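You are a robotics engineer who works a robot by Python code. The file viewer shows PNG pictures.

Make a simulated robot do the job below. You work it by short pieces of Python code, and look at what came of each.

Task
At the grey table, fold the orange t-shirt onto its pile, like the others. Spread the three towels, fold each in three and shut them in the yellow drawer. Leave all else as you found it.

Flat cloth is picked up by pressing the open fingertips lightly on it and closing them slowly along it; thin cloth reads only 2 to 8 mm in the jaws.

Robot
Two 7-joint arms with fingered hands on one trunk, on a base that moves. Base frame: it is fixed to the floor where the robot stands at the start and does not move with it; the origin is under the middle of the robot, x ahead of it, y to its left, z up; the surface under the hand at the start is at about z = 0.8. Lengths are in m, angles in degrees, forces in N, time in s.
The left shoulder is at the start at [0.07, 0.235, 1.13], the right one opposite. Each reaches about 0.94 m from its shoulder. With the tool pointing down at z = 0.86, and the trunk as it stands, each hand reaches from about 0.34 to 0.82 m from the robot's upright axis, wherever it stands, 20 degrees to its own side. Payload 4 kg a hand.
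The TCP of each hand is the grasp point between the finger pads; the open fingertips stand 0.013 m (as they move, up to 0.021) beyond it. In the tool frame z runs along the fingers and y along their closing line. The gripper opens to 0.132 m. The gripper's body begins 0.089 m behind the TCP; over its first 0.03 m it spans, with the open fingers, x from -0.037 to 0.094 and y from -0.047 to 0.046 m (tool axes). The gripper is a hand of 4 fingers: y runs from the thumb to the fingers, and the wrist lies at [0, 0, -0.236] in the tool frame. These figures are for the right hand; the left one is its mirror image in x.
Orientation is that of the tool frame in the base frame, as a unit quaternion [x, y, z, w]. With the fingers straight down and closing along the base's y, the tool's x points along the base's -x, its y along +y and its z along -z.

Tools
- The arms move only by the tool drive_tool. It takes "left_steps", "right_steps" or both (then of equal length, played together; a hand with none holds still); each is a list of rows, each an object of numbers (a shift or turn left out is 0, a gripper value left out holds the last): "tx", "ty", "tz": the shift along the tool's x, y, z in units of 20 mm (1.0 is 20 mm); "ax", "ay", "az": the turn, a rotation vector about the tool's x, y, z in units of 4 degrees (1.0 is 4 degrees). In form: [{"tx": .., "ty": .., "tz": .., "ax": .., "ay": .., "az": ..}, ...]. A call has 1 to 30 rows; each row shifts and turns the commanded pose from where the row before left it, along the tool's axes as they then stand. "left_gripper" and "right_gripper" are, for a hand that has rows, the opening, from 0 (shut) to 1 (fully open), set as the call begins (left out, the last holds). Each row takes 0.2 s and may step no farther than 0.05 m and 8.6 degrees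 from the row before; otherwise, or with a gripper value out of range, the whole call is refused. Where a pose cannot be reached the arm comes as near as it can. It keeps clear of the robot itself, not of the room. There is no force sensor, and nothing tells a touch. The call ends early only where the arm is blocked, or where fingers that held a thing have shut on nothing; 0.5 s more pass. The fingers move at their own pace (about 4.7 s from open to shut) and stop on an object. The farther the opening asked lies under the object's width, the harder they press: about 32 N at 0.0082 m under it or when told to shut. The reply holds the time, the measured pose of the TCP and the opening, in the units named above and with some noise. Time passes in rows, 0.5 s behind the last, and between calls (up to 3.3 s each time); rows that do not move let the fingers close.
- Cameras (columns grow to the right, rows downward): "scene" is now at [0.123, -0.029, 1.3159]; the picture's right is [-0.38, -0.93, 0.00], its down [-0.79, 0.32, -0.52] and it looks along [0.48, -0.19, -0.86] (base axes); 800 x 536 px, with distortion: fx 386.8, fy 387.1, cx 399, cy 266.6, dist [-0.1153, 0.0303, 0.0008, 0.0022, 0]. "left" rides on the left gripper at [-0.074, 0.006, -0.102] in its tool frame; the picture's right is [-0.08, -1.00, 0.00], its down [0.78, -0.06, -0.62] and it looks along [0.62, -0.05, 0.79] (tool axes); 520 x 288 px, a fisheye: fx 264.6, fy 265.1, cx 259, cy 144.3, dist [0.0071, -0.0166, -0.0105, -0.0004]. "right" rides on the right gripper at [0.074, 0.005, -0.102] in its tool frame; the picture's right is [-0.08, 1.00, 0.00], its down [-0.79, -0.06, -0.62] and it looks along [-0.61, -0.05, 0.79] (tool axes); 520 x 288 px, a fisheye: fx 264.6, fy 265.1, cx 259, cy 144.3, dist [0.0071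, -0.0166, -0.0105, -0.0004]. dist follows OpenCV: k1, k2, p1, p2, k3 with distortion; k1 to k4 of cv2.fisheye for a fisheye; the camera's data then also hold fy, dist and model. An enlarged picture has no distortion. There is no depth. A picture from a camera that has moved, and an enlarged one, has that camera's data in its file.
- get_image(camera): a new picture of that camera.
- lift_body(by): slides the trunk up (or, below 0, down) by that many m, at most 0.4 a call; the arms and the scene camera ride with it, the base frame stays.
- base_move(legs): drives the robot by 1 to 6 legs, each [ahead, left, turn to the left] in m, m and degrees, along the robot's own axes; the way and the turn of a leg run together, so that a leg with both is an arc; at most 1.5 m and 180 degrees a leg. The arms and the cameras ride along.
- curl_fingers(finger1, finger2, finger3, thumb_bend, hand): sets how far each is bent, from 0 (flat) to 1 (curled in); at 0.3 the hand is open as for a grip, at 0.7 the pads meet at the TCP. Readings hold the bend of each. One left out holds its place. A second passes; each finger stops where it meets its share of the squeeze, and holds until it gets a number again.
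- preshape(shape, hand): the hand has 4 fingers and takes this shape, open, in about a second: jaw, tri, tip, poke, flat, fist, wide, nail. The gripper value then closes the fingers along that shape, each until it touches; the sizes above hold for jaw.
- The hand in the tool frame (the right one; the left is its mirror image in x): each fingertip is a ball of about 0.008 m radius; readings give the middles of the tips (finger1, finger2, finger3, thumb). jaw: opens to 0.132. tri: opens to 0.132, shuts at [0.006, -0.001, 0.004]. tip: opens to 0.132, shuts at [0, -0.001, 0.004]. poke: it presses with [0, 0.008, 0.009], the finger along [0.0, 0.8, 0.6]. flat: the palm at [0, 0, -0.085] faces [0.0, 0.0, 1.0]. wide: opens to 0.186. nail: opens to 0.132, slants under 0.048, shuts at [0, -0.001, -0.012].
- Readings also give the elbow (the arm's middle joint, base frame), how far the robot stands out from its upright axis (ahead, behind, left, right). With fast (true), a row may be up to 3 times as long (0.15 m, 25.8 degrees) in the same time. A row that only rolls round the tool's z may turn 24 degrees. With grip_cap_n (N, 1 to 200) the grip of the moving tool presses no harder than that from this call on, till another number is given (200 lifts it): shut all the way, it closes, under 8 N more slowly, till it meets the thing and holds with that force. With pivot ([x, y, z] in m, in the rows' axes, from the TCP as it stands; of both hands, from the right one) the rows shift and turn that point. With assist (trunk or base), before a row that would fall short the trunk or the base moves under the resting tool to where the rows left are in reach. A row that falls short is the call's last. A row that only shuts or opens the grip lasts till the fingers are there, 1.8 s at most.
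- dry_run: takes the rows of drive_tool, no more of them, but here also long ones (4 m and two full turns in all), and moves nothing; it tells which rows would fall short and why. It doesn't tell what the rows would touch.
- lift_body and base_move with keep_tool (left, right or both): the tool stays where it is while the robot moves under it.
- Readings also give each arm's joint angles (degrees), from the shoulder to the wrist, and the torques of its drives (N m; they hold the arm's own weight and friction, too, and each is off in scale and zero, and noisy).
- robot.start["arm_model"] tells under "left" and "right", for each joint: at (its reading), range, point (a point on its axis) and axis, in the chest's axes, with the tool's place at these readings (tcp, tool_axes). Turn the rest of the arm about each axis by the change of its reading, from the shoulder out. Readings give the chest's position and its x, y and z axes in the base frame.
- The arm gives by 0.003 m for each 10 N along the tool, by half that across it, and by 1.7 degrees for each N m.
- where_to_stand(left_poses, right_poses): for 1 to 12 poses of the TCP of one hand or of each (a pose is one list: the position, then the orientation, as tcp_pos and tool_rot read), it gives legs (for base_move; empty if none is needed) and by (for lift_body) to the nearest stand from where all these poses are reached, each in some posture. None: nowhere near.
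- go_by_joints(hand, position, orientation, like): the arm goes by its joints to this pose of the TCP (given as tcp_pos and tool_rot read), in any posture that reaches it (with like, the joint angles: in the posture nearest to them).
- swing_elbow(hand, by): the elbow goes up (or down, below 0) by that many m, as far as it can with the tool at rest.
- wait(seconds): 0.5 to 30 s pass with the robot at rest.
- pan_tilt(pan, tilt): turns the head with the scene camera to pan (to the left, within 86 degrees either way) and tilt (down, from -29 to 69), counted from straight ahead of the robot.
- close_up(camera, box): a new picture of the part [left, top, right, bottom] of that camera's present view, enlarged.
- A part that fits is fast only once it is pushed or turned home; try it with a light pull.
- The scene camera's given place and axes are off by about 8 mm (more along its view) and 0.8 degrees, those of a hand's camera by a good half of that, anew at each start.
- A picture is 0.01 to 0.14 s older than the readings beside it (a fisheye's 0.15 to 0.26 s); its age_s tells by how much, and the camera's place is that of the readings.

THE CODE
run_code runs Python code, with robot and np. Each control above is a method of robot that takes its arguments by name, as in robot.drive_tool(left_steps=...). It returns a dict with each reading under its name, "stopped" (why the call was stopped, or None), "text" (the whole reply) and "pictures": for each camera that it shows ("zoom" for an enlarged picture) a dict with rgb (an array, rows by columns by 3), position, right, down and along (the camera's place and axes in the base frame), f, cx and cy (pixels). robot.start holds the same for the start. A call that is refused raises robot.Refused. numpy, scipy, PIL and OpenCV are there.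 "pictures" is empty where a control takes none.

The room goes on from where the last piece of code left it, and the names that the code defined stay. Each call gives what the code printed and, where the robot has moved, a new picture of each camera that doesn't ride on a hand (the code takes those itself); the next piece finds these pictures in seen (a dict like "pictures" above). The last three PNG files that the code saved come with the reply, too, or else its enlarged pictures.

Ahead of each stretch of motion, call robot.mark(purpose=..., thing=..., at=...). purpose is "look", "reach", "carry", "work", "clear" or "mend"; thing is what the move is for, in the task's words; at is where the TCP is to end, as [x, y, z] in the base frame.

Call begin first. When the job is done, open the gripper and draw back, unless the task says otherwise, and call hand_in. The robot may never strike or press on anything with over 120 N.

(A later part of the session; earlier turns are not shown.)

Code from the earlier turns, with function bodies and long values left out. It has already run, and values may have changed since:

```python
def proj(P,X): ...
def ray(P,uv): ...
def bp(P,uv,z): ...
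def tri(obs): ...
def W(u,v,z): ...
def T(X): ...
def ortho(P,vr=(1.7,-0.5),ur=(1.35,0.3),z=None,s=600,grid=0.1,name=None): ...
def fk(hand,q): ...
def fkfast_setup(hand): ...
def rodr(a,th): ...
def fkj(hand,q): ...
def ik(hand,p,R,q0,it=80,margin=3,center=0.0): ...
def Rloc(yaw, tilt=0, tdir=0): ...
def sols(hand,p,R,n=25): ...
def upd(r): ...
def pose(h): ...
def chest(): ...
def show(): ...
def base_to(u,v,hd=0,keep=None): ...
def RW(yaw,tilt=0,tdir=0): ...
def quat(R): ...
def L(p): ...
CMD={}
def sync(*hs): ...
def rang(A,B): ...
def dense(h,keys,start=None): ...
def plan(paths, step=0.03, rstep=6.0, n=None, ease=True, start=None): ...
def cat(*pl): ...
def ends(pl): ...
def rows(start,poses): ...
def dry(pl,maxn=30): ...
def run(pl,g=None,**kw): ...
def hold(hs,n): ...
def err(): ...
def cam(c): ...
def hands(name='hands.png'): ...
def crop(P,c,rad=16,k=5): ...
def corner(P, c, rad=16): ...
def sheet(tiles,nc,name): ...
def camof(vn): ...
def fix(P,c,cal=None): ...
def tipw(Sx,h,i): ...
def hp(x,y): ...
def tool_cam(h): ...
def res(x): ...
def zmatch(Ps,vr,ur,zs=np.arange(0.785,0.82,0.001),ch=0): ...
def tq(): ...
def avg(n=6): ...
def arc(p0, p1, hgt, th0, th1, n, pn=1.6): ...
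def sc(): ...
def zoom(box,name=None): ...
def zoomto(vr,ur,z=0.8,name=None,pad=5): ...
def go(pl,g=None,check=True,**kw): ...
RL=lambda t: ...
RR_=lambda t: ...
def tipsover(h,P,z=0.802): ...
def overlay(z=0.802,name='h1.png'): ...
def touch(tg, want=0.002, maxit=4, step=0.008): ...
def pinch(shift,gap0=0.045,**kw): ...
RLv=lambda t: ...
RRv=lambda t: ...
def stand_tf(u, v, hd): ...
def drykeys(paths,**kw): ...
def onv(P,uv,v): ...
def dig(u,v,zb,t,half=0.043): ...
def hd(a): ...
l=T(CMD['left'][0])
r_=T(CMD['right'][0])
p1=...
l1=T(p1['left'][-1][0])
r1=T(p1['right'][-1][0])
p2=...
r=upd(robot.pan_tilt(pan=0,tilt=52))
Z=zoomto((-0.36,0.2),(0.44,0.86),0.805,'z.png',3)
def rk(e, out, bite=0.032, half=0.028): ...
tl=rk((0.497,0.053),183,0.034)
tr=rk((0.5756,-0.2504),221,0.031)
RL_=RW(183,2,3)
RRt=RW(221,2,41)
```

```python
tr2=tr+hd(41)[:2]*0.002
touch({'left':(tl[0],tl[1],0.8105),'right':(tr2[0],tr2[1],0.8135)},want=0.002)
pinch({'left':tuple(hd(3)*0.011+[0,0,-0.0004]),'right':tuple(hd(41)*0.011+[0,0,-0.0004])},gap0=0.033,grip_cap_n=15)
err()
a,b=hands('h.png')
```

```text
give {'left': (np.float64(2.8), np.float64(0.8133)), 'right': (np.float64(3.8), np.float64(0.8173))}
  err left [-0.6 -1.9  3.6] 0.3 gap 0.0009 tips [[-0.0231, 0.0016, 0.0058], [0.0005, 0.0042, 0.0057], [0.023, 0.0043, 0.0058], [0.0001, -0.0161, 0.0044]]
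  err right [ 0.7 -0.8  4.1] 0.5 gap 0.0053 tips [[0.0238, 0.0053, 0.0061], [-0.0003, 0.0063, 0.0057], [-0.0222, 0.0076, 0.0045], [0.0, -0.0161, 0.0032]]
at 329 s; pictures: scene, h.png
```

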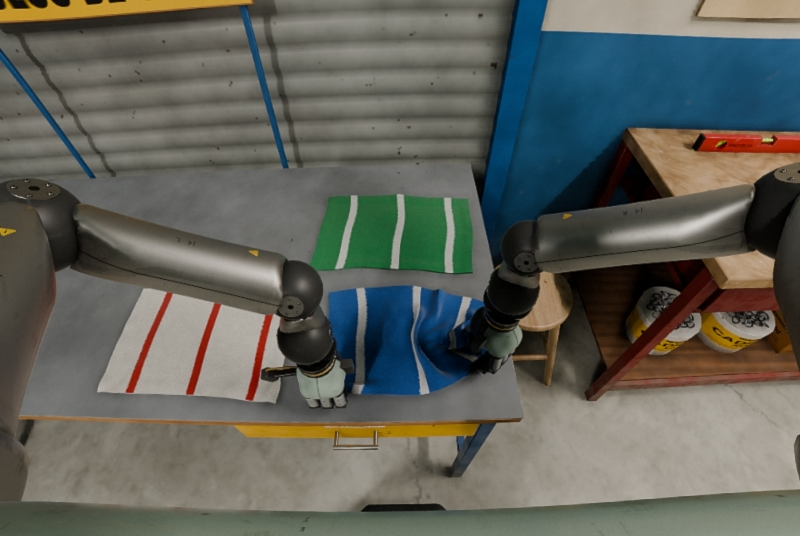

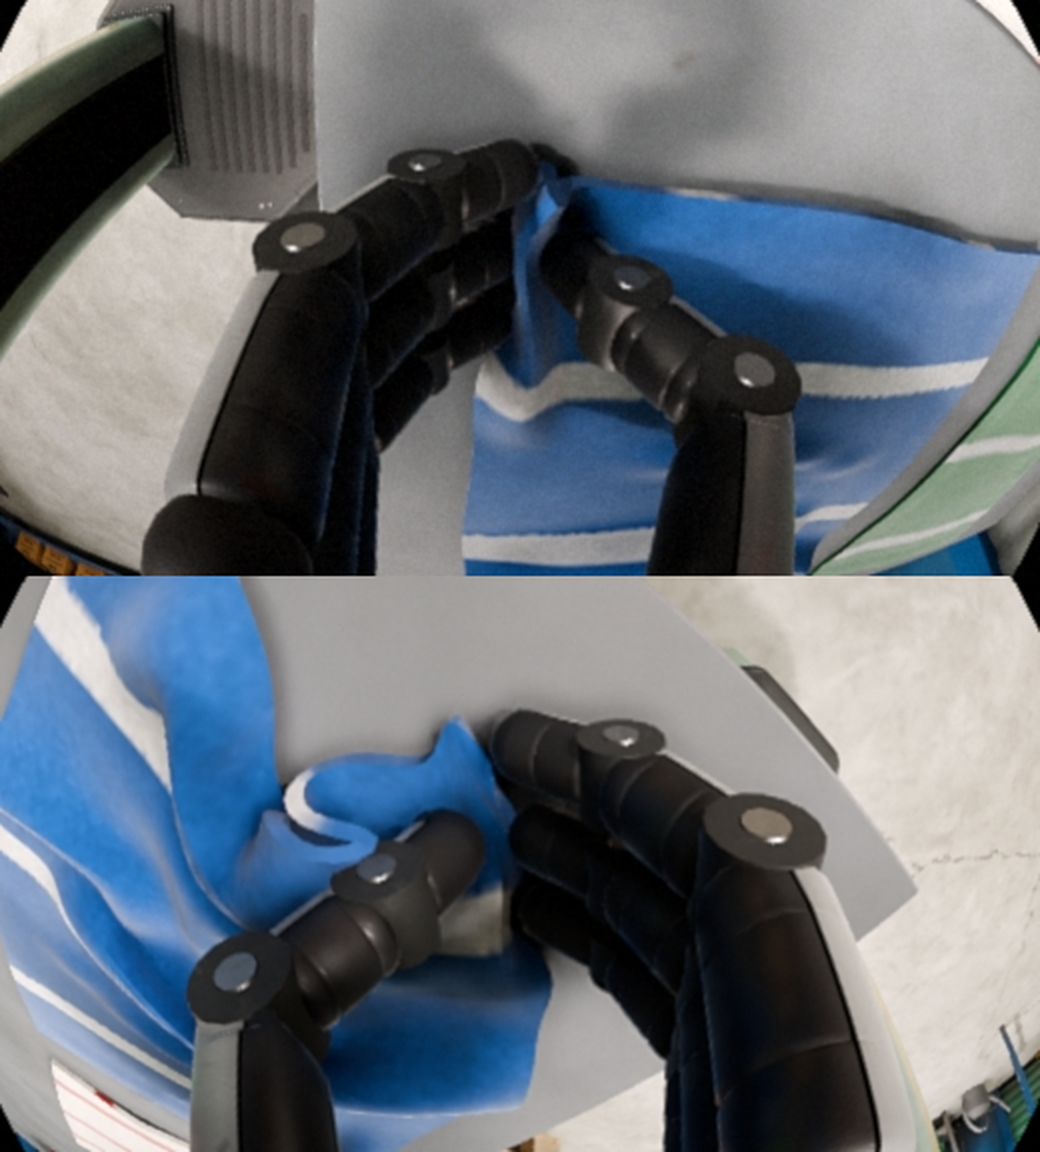

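```python
robot.mark(purpose='work',thing='blue towel',at=list(W(0.775,0.088,1.07)))
l=T(CMD['left'][0]); r_=T(CMD['right'][0])
KL=[(W(l[0]+0.005,l[1]+0.003,0.845),RW(183,2,3)),(W(0.61,0.078,0.95),RW(180,4,0)),(W(0.72,0.086,1.05),RW(180,6,0)),(W(0.77,0.088,1.07),RW(180,8,0))]
KR=[(W(r_[0],r_[1],0.848),RW(218,2,38)),(W(0.625,-0.245,0.953),RW(198,4,15)),(W(0.72,-0.244,1.053),RW(183,6,0)),(W(0.77,-0.244,1.073),RW(180,8,0))]
go(plan({'left':KL,'right':KR},step=0.028))
show(); err()
a,b=hands('h.png')
Z=zoom([230,100,620,380],'z.png')
```

```text
t 332.8 base uv [ 0.1284 -0.0816] hd 0.1 chest z 1.318 out [0.7, 0.29, 0.44, 0.44]
  left [0.7699 0.0861 1.0705] y [-0.99  0.   -0.14] z [ 0.14  0.   -0.99] gap 0.0 q [112.4, 24.0, -116.2, 82.7, -71.4, 15.3, -32.0] elb [0.51 0.27 1.43]
  right [ 0.7698 -0.2451  1.0736] y [-0.99 -0.   -0.14] z [ 0.14  0.   -0.99] gap 0.0003 q [111.7, 24.5, -114.5, 82.2, -72.9, 14.8, -33.0] elb [ 0.51 -0.43  1.43]
  err left [-0.1 -1.9  0.5] 0.2 gap 0.0 tips [[-0.0237, -0.0075, 0.0015], [-0.0003, 0.0057, 0.0078], [0.0233, -0.0023, 0.0021], [0.0001, -0.013, 0.0038]]
  err right [-0.2 -1.1  0.6] 0.4 gap 0.0003 tips [[0.0224, -0.0012, 0.0034], [-0.0002, 0.0043, 0.0046], [-0.0234, -0.0013, 0.003], [0.0001, -0.0079, 0.0009]]
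at 334 s; pictures: scene, h.png, z.png
```

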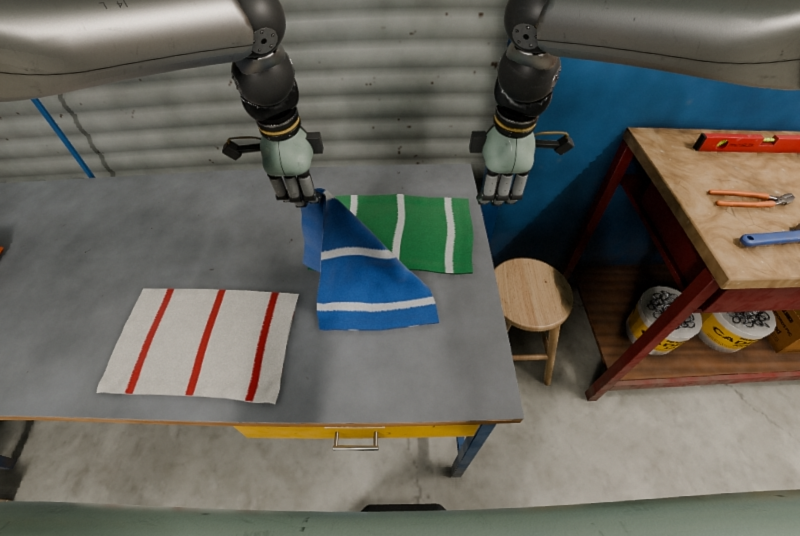

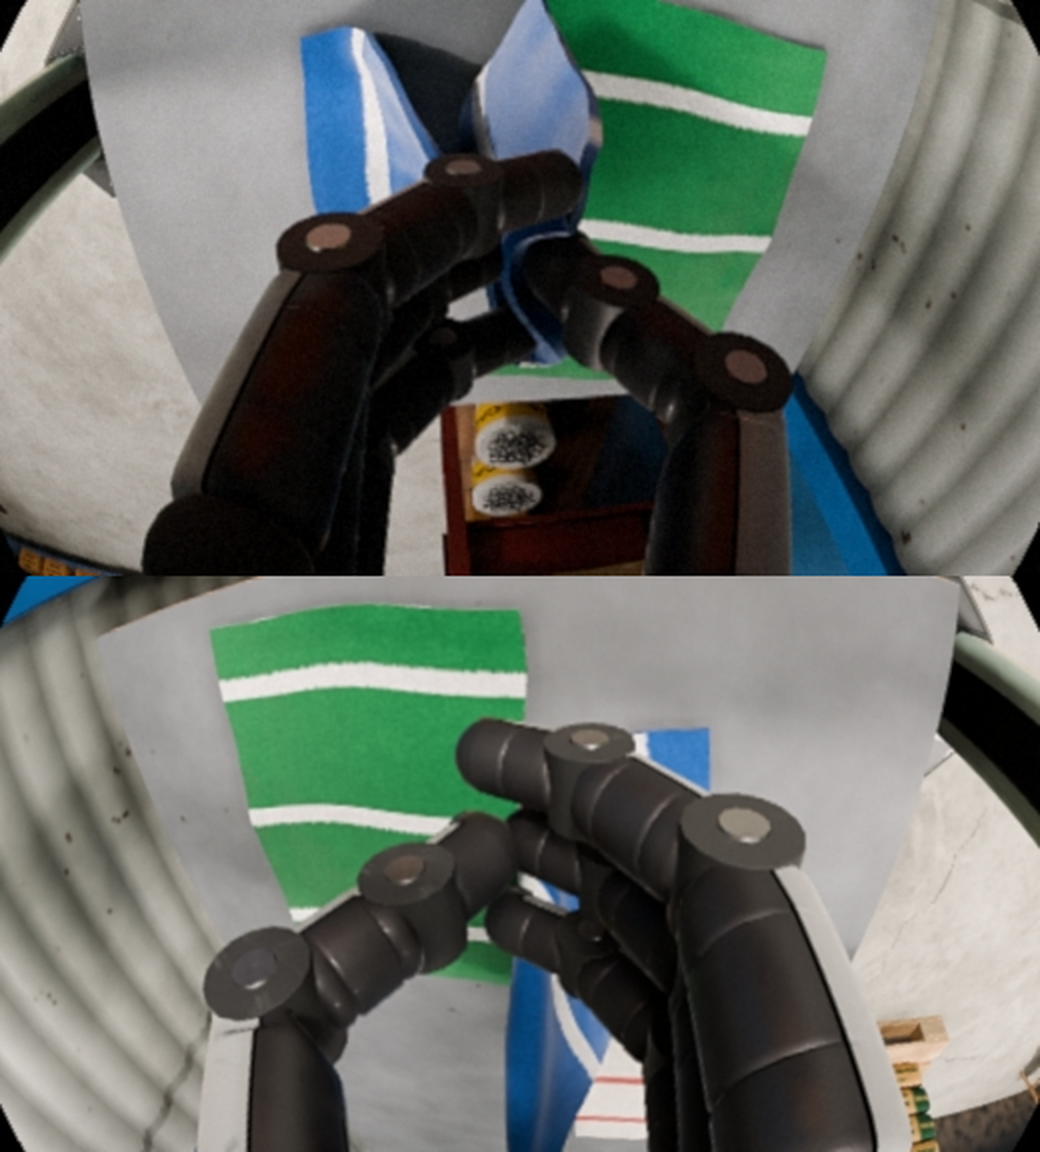

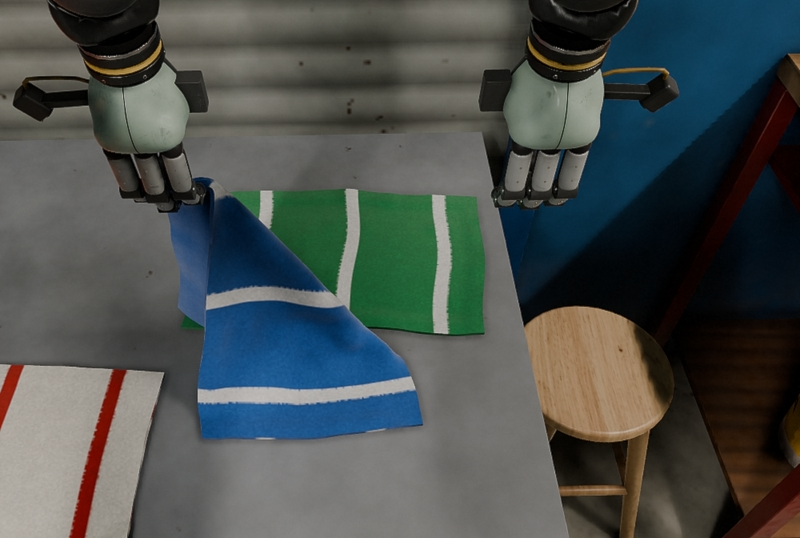

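```python
for nm,p in [('N',(201,438)),('short',(260,439)),('M',(423,424)),('long',(198,395))]:
    print(nm,T(bp(Z,[p],0.804)[0]))
Z3=zoomto((-0.02,0.16),(0.6,0.78),0.805,'z.png',3)
ortho(Z3,(0.18,-0.04),(0.80,0.6),0.804,s=3000,grid=0.05,name='o.png')
```

```text
N [0.6587 0.0929 0.804 ]
short [0.6561 0.0253 0.804 ]
M [ 0.6722 -0.1619  0.804 ]
long [0.7169 0.1034 0.804 ]
at 337 s; pictures: z.png, o.png
```

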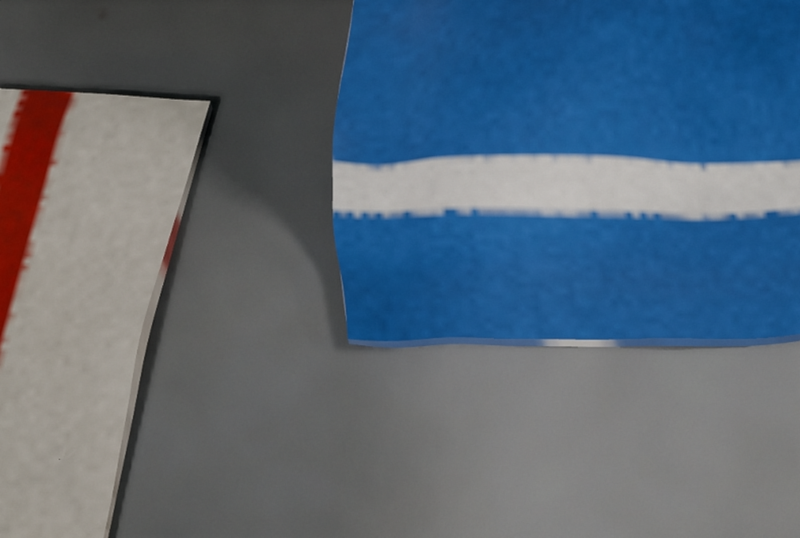

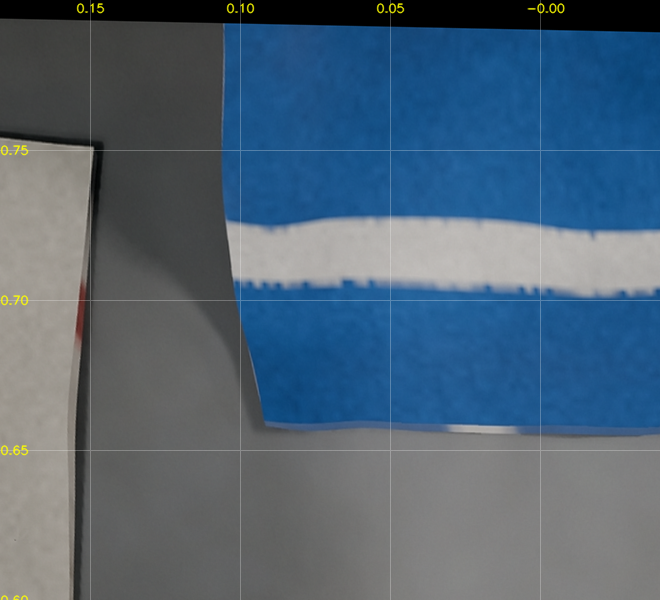

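```python
tr=rk((0.6585,0.070),180,0.037,0.029)
robot.mark(purpose='mend',thing='blue towel',at=list(W(*tr,0.815)))
KL=[(W(0.79,0.14,1.058),RW(180,8,0)),(W(0.80,0.17,1.045),RW(180,8,0)),(W(0.80,0.17,1.045),RW(180,8,0))]
KR=[(W(0.66,-0.12,0.97),RW(180,4,0)),(W(0.635,0.045,0.875),RW(180,2,0)),(W(tr[0]-0.003,tr[1],0.84),RW(180,2,0))]
go(plan({'left':KL,'right':KR},step=0.035),g={'right':0.04})
show(); err()
a,b=overlay(0.803,'h.png')
```

```text
t 340.6 base uv [ 0.1284 -0.0816] hd 0.1 chest z 1.3172 out [0.73, 0.29, 0.46, 0.31]
  left [0.8001 0.169  1.0454] y [-0.99  0.   -0.14] z [ 0.14  0.   -0.99] gap 0.0 q [110.7, 28.5, -121.6, 75.1, -67.8, 16.9, -43.3] elb [0.5  0.3  1.41]
  right [0.6636 0.0692 0.8395] y [-1.    0.   -0.04] z [ 0.04 -0.   -1.  ] gap 0.0391 q [82.2, -22.7, -119.3, 45.4, -65.0, 10.3, -17.0] elb [ 0.5  -0.16  1.26]
  err left [ 0.1 -1.   0.4] 0.2 gap 0.0 tips [[-0.0237, -0.0075, 0.0015], [-0.0003, 0.0057, 0.0078], [0.0233, -0.0023, 0.0021], [0.0001, -0.013, 0.0038]]
  err right [ 0.1 -0.8 -0.5] 0.4 gap 0.0391 tips [[0.0234, 0.0284, 0.0049], [0.0, 0.0279, 0.0054], [-0.0238, 0.0277, 0.0056], [-0.0002, -0.029, 0.0045]]
at 341 s; pictures: scene, h.png
```

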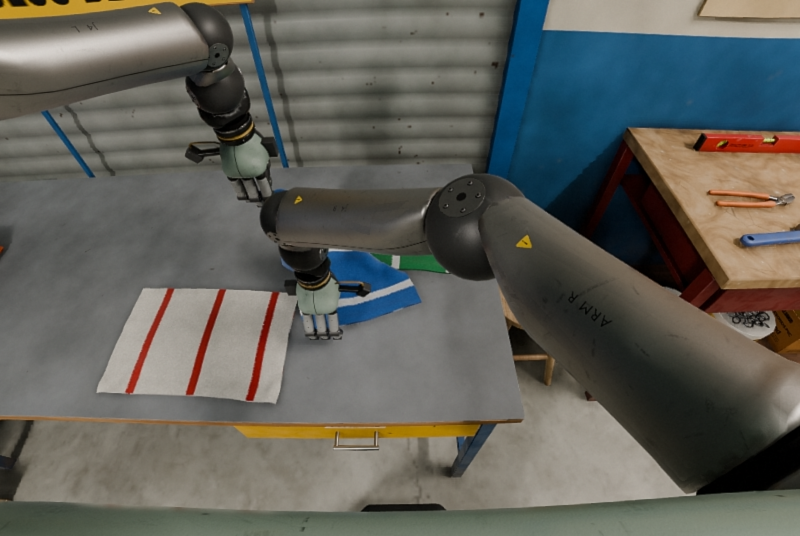

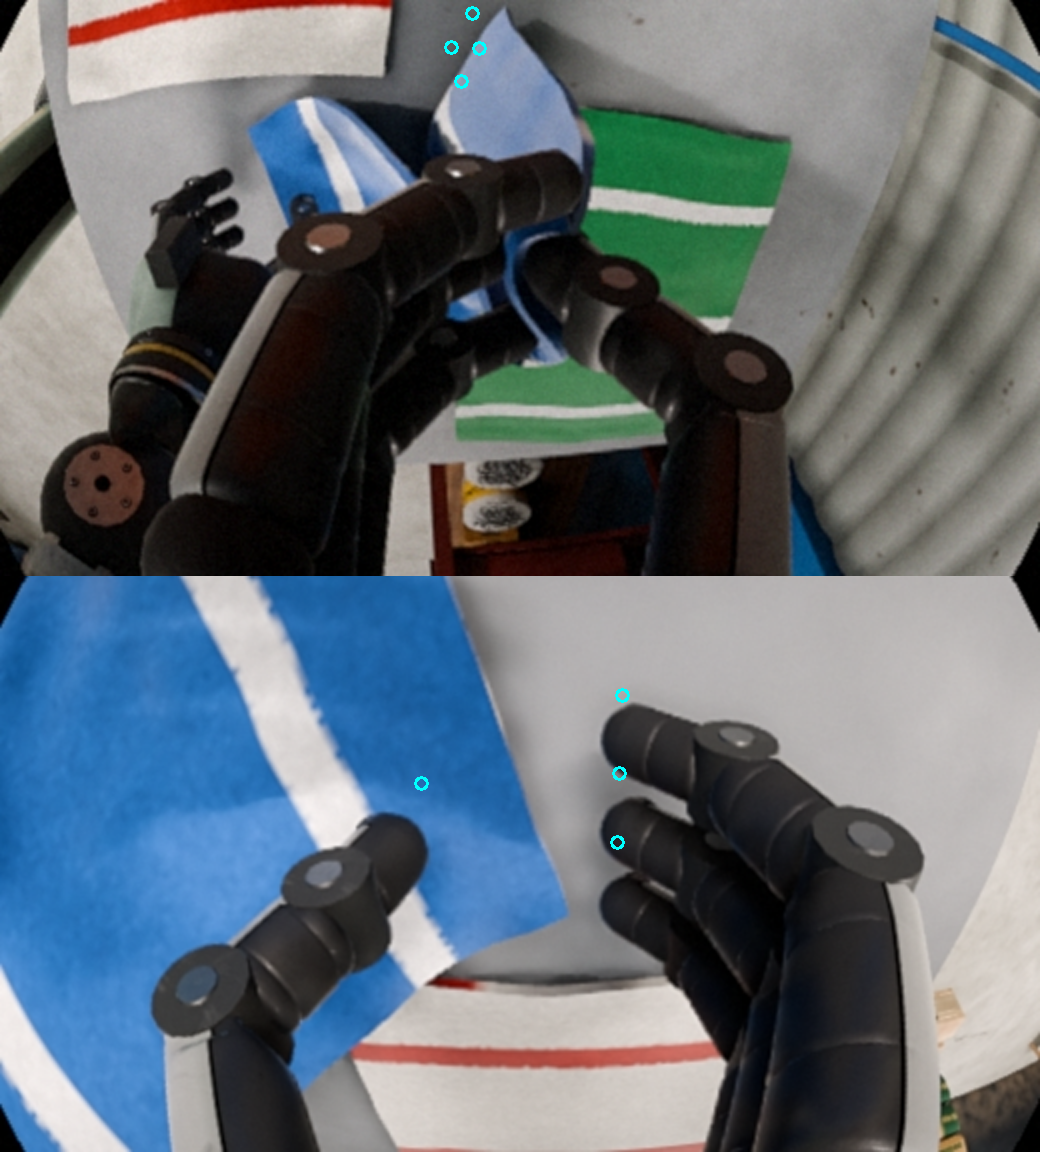

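```python
for nm,p in [('N',(567,914)),('short',(520,795)),('short2',(452,585)),('long',(500,940)),('stripe',(456,960))]:
    print(nm,T(bp(b,[hp(*p)],0.804)[0]))
X,e=tri([(a,[hp(249,129)]),(b,[hp(567,914)])]); print(T(X),e)
X,e=tri([(a,[hp(297,98)]),(b,[hp(456,960)])]); print(T(X),e)
print(drykeys({'right':[(W(0.66,0.11,0.815),RW(195,2,15))]}))
```

```text
N [0.6524 0.1209 0.804 ]
short [0.6646 0.0743 0.804 ]
short2 [0.6762 0.0138 0.804 ]
long [0.6764 0.1324 0.804 ]
stripe [0.694  0.1426 0.804 ]
[0.653  0.1189 0.8058] [0.0006668723639376158, 0.0006668723639377871]
[0.6924 0.139  0.8076] [0.0005283472186070474, 0.0005283472186068805]
right hand would fall short: row 2, 3, 4, 5 (row 2: joint 2 at its end (1 is at the shoulder); short by 0.01 m and 3.0 degrees; no clear posture reaches the last pose from here; it does with the base 0.1 m ahead and 0.0 to the left; it does with the tool turned by [-1.0, -15.0, 0.0] degrees about the base axes; with assist the robot looks for a place from which the rows are in reach)
at 341 s; pictures: scene
```

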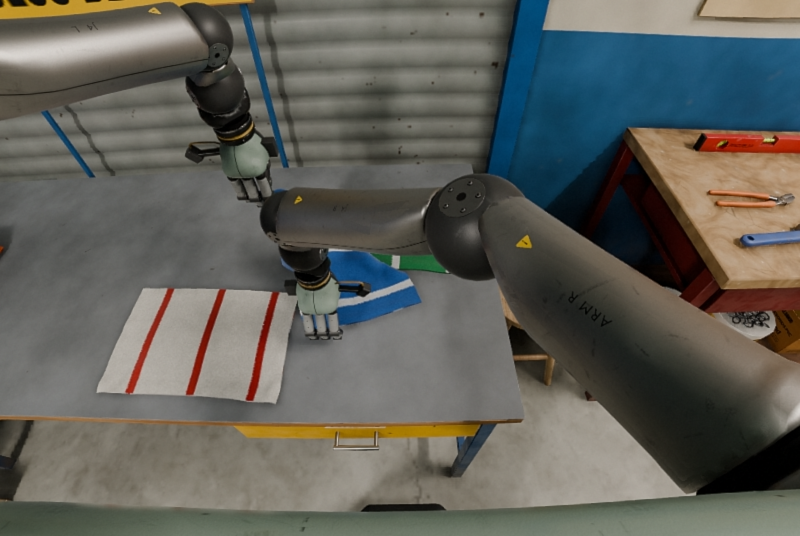

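```python
tr=rk((0.659,0.096),194,0.038,0.029)
robot.mark(purpose='mend',thing='blue towel',at=list(W(*tr,0.815)))
r=base_to(0.175,-0.04,0,keep='both'); print(r['stopped']); sync('left','right')
go(plan({'right':[(W(tr[0]-0.002,tr[1],0.832),RW(194,2,14))]},step=0.015,ease=False))
show()
a,b=overlay(0.803,'h.png')
```

```text
None
t 344.0 base uv [ 0.1786 -0.0361] hd 0.0 chest z 1.3172 out [0.68, 0.29, 0.48, 0.3]
  left [0.7991 0.1689 1.0457] y [-0.99  0.   -0.14] z [ 0.14 -0.   -0.99] gap 0.0 q [111.6, 30.8, -117.7, 88.7, -69.5, 11.8, -33.0] elb [0.54 0.35 1.42]
  right [0.6655 0.0983 0.832 ] y [-0.97 -0.24 -0.03] z [ 0.03  0.01 -1.  ] gap 0.0391 q [83.9, -16.6, -118.1, 62.6, -63.0, 4.5, -22.0] elb [ 0.56 -0.15  1.27]
at 344 s; pictures: scene, h.png
```

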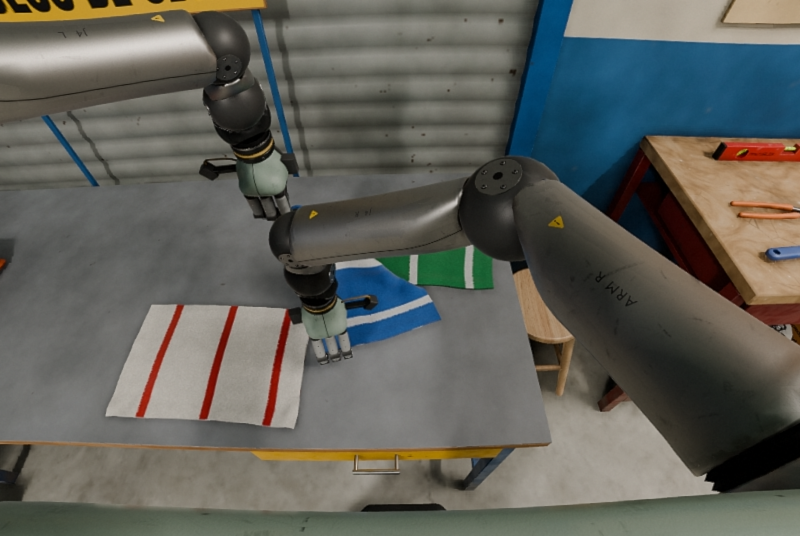

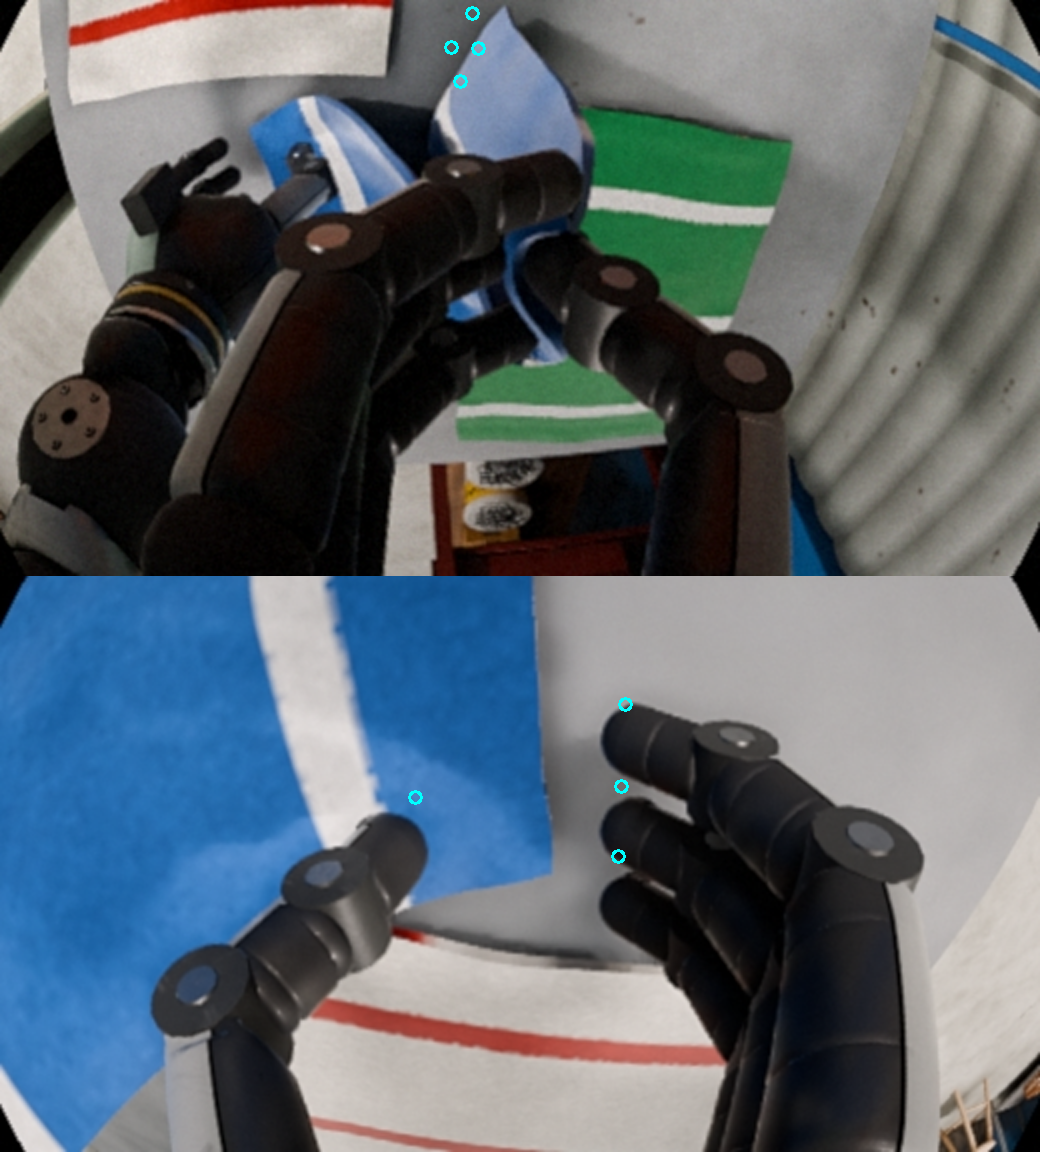

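```python
touch({'right':(tr[0]+0.001,tr[1]+0.002,0.8145)},want=0.002)
pinch({'right':tuple(hd(14)*0.010+[0,0,-0.0004])},gap0=0.036,grip_cap_n=20)
err()
a,b=hands('h.png')
```

```text
give {'right': (np.float64(2.5), np.float64(0.817))}
  err left [-0.8 -0.4  0.5] 0.0 gap 0.0 tips [[-0.0237, -0.0075, 0.0015], [-0.0003, 0.0057, 0.0078], [0.0226, -0.0025, 0.0027], [0.0001, -0.013, 0.0038]]
  err right [0.7 0.3 2.4] 0.4 gap 0.0031 tips [[0.0226, -0.0016, 0.0033], [0.0005, 0.0045, 0.0057], [-0.0236, 0.0012, 0.0025], [0.0001, -0.0157, 0.0037]]
at 348 s; pictures: scene, h.png
```

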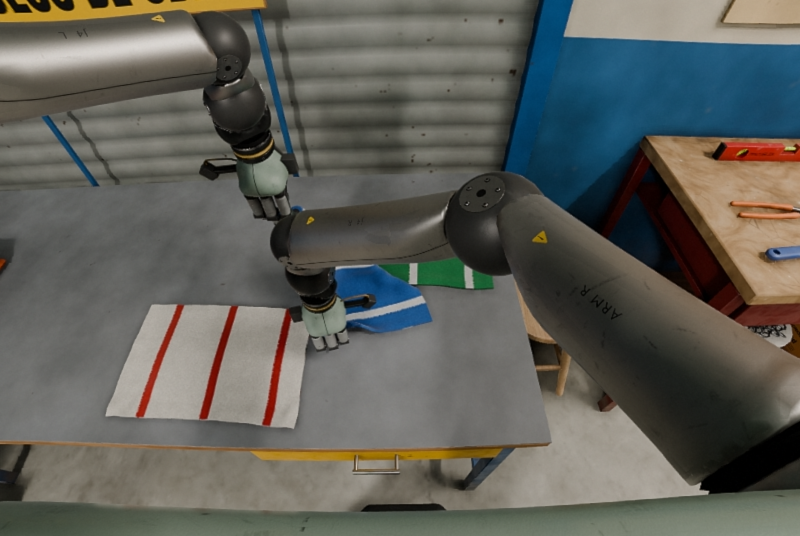

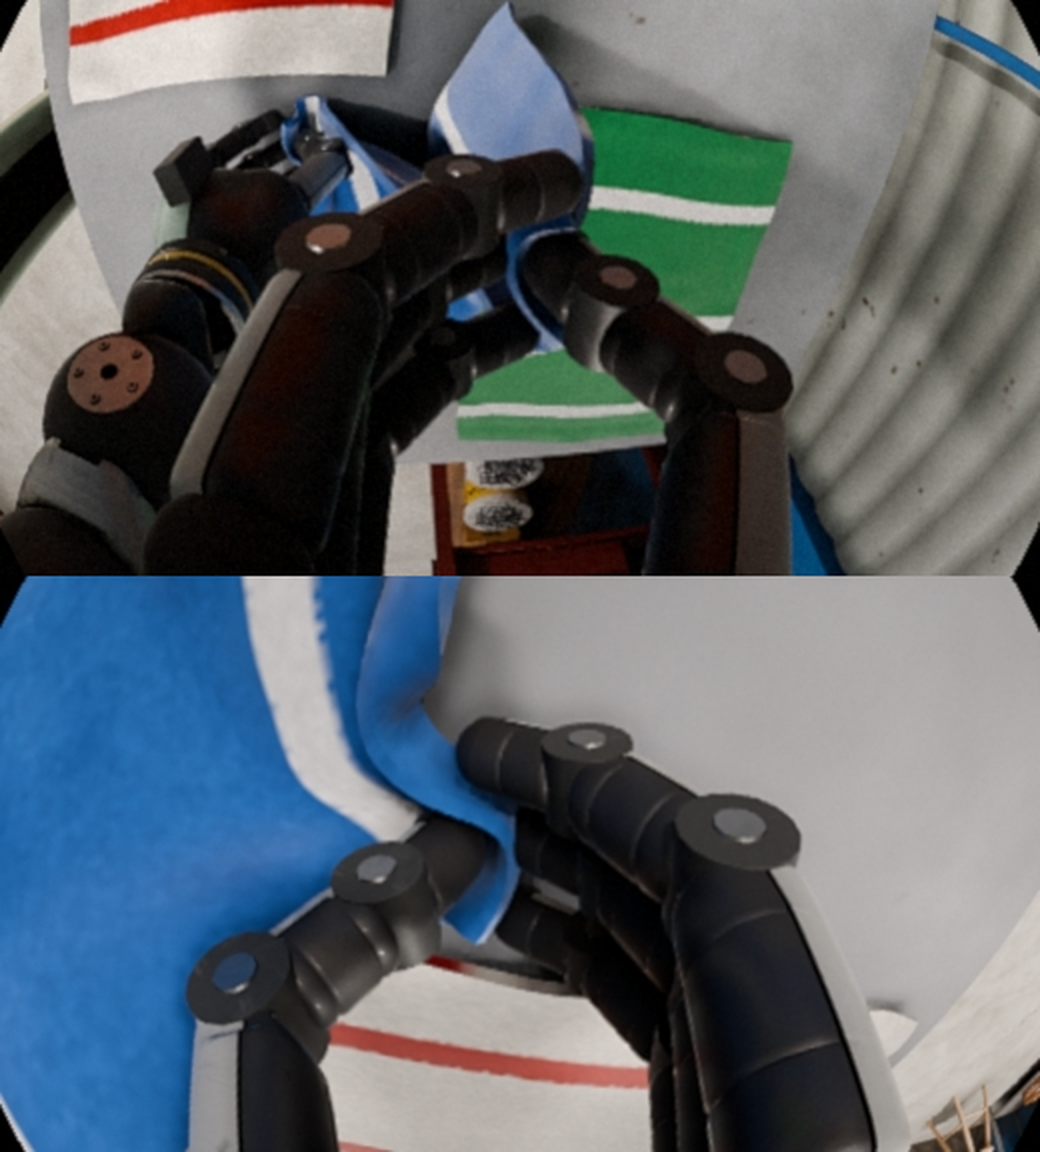

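```python
robot.mark(purpose='work',thing='blue towel',at=list(W(0.765,-0.222,1.073)))
KL=[(W(0.80,0.169,1.048),RW(180,8,0)),(W(0.785,0.135,1.065),RW(180,8,0)),(W(0.77,0.098,1.07),RW(178,8,0)),(W(0.765,0.083,1.07),RW(175,8,0))]
KR=[(W(0.675,0.075,0.85),RW(198,2,14)),(W(0.69,-0.06,0.96),RW(215,4,10)),(W(0.74,-0.175,1.05),RW(233,6,0)),(W(0.762,-0.222,1.073),RW(240,8,0))]
go(plan({'left':KL,'right':KR},step=0.028))
show(); err()
a,b=hands('h.png')
Z=zoom([230,100,620,380],'z.png')
```

```text
t 352.5 base uv [ 0.1786 -0.0361] hd 0.0 chest z 1.3174 out [0.66, 0.29, 0.42, 0.47]
  left [0.7647 0.0813 1.0708] y [-0.99  0.09 -0.13] z [ 0.13  0.   -0.99] gap 0.0 q [113.0, 23.5, -112.5, 93.8, -72.8, 12.6, -25.4] elb [0.55 0.31 1.44]
  right [ 0.762  -0.2232  1.0732] y [-0.49 -0.87 -0.07] z [ 0.14 -0.   -0.99] gap 0.0006 q [120.0, 30.0, -122.8, 98.7, -66.2, 15.4, -83.7] elb [ 0.52 -0.42  1.46]
  err left [-0.3 -1.7  0.8] 0.3 gap 0.0 tips [[-0.0237, -0.0075, 0.0015], [-0.0003, 0.0057, 0.0078], [0.0232, -0.0039, 0.0016], [0.0001, -0.013, 0.0038]]
  err right [-0.  -1.2  0.2] 0.2 gap 0.0006 tips [[0.0232, -0.0065, 0.0011], [-0.0004, 0.0075, 0.0072], [-0.0227, -0.0043, 0.0007], [-0.0004, -0.0112, 0.0015]]
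at 353 s; pictures: scene, h.png, z.png
```

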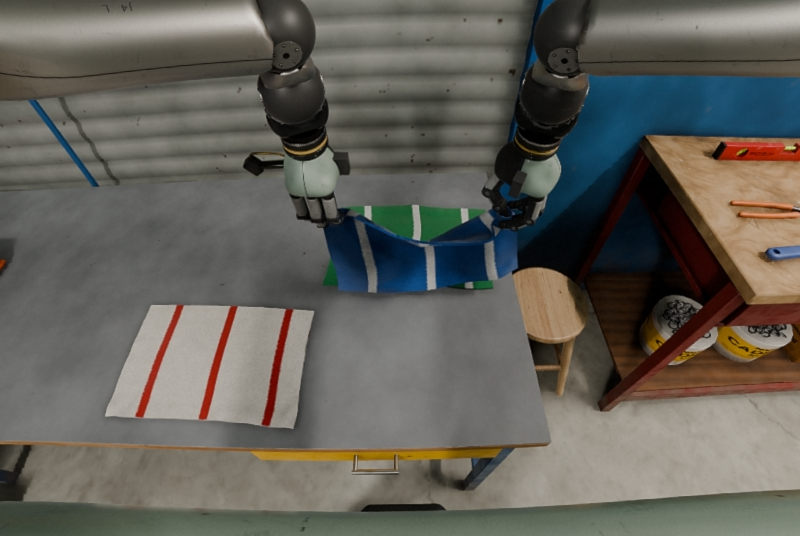

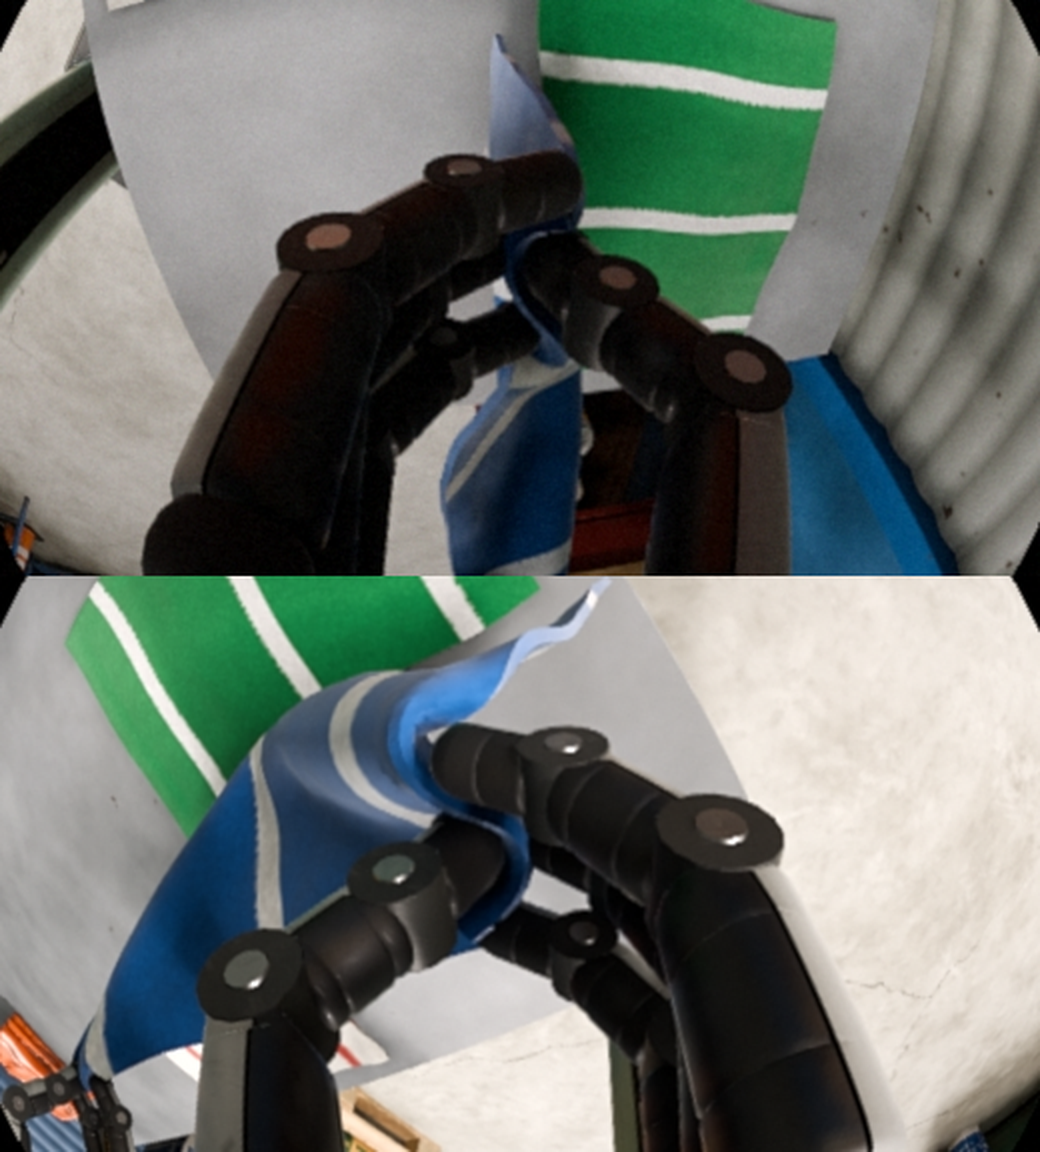

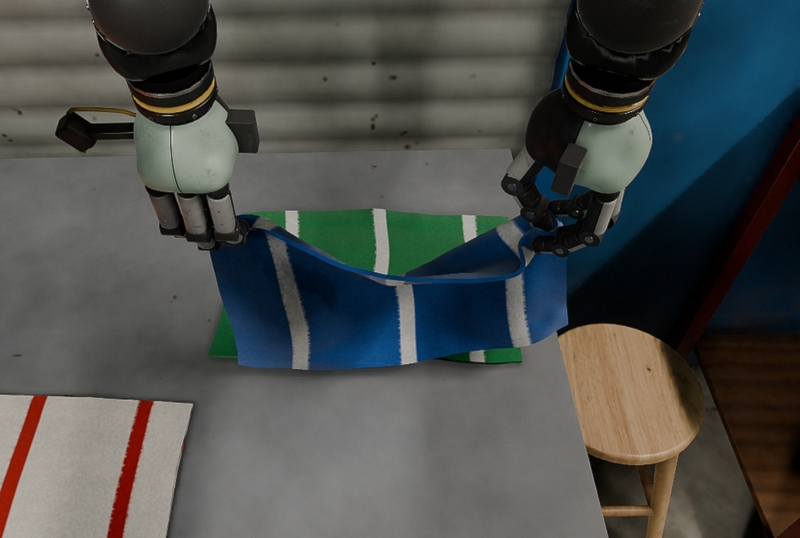

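```python
a_=fix(a,'left'); b_=fix(b,'right')
X,e=tri([(Z,[(392,282)]),(a_,[hp(447,497)])]); print('mid top',T(X),e)
X,e=tri([(Z,[(238,364)]),(a_,[hp(497,35)])]); print('bottom left',T(X),e)
X,e=tri([(Z,[(568,322)]),(b_,[hp(607,580)])]); print('bottom right',T(X),e)
```

```text
mid top [ 0.7325 -0.0789  1.0382] [0.002690953847591008, 0.002690953847590891]
bottom left [0.7875 0.0934 0.8322] [0.0009383590291570553, 0.0009383590291570317]
bottom right [ 0.7938 -0.2843  0.8924] [9.640060055233658e-05, 9.640060055229363e-05]
at 353 s; pictures: none, as the robot has not moved
```

```python
KL=[];KR=[]
for u,z,sp,t in [(0.76,1.058,0.318,8),(0.745,1.035,0.322,7),(0.695,0.985,0.323,5),(0.63,0.915,0.323,3),(0.568,0.852,0.322,1),(0.538,0.824,0.321,0)]:
    KL.append((W(u,0.096,z),RW(172,t,0))); KR.append((W(u-0.004,0.096-sp,z+0.002),RW(245,t,0)))
robot.mark(purpose='work',thing='blue towel',at=list(KL[-1][0]))
go(plan({'left':KL,'right':KR},step=0.022))
show(); err()
a,b=hands('h.png')
Z=zoomto((-0.33,0.2),(0.46,0.86),0.805,'z.png',3)
```

```text
t 357.3 base uv [ 0.1786 -0.0361] hd 0.0 chest z 1.318 out [0.46, 0.29, 0.45, 0.51]
  left [0.5372 0.0954 0.8251] y [-0.99  0.14  0.  ] z [-0.  0. -1.] gap 0.0 q [87.6, 27.5, -125.0, 118.9, -58.4, -18.5, -11.0] elb [0.56 0.34 1.29]
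  right [ 0.534  -0.2251  0.8261] y [-0.42 -0.91  0.  ] z [ 0. -0. -1.] gap 0.0 q [86.5, 38.6, -124.4, 121.9, -59.2, -21.2, -76.9] elb [ 0.53 -0.47  1.28]
  err left [-0.8 -0.6  1.1] 0.2 gap 0.0 tips [[-0.0237, -0.0075, 0.0015], [-0.0003, 0.0057, 0.0078], [0.0232, -0.0039, 0.0016], [0.0003, -0.0115, 0.0036]]
  err right [ 0.  -0.1  0.1] 0.4 gap 0.0 tips [[0.0231, -0.0077, 0.001], [0.0001, 0.008, 0.0068], [-0.0232, -0.0047, 0.002], [-0.0004, -0.0112, 0.0015]]
at 357 s; pictures: scene, h.png, z.png
```

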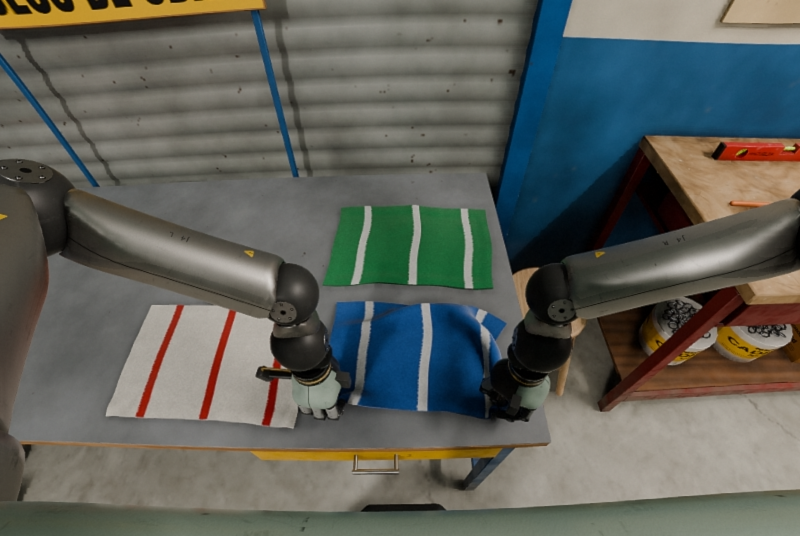

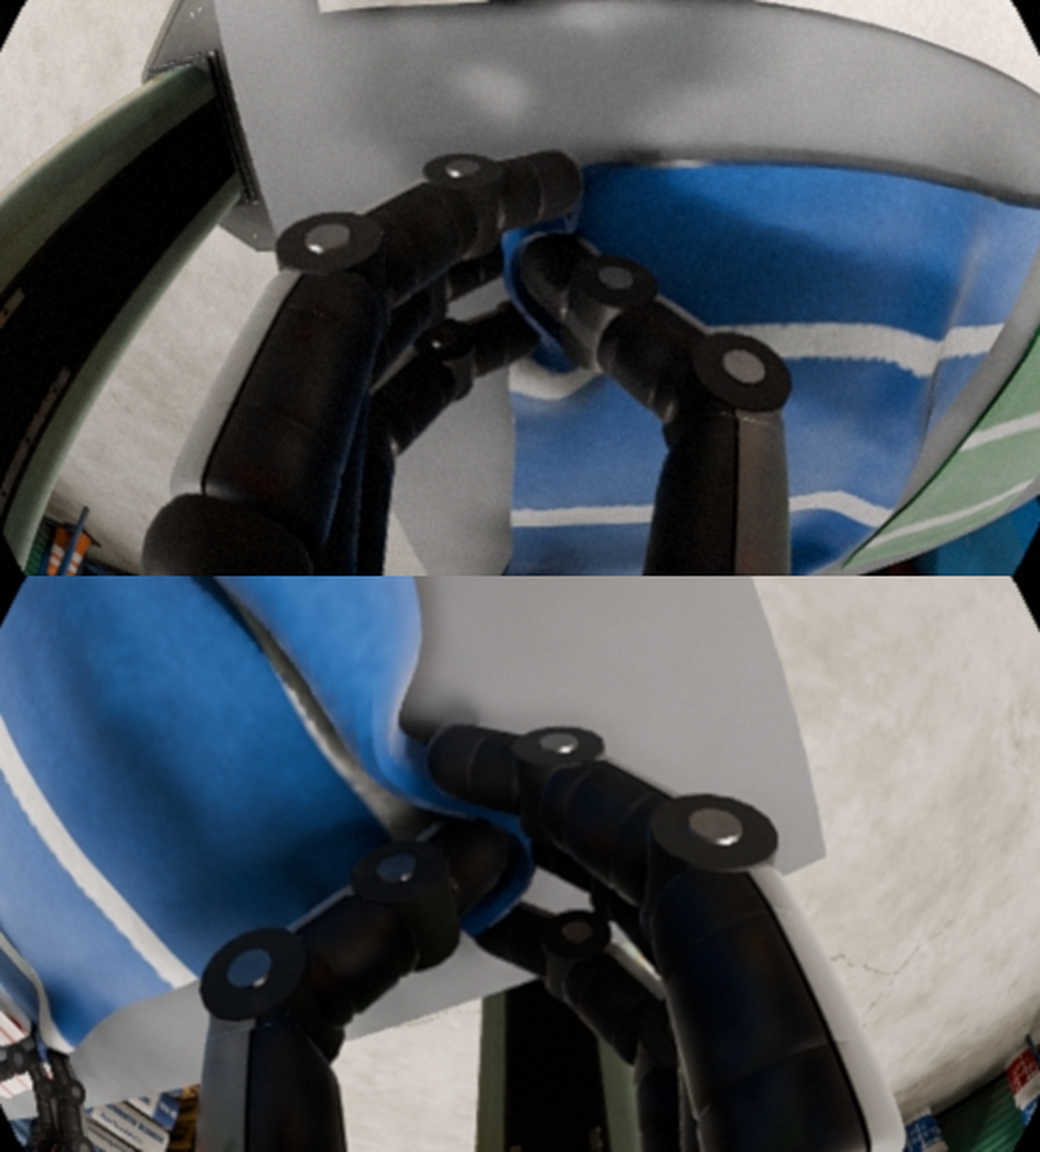

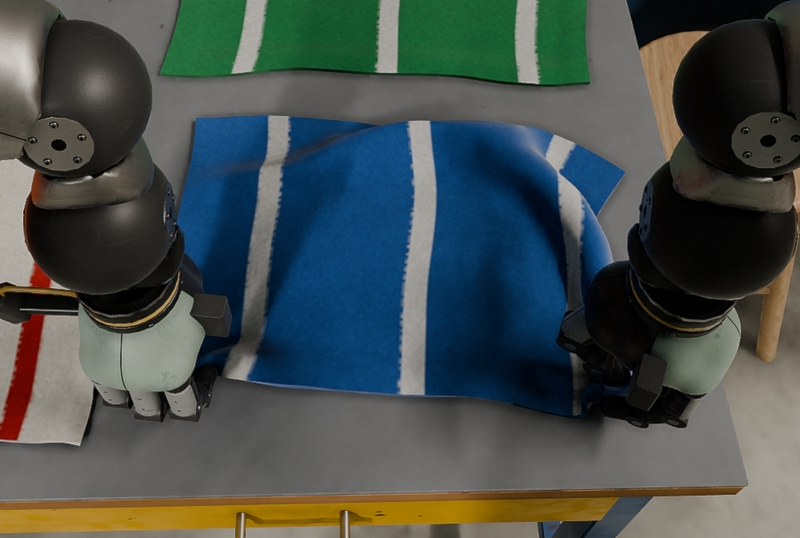

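```python
a,b=hands('h.png')
Z=zoomto((-0.33,0.2),(0.46,0.86),0.805,'z.png',3)
ortho(Z,(0.2,-0.33),(0.86,0.46),0.804,s=1600,grid=0.05,name='o.png')
```

```text
at 357 s; pictures: h.png, z.png, o.png
```

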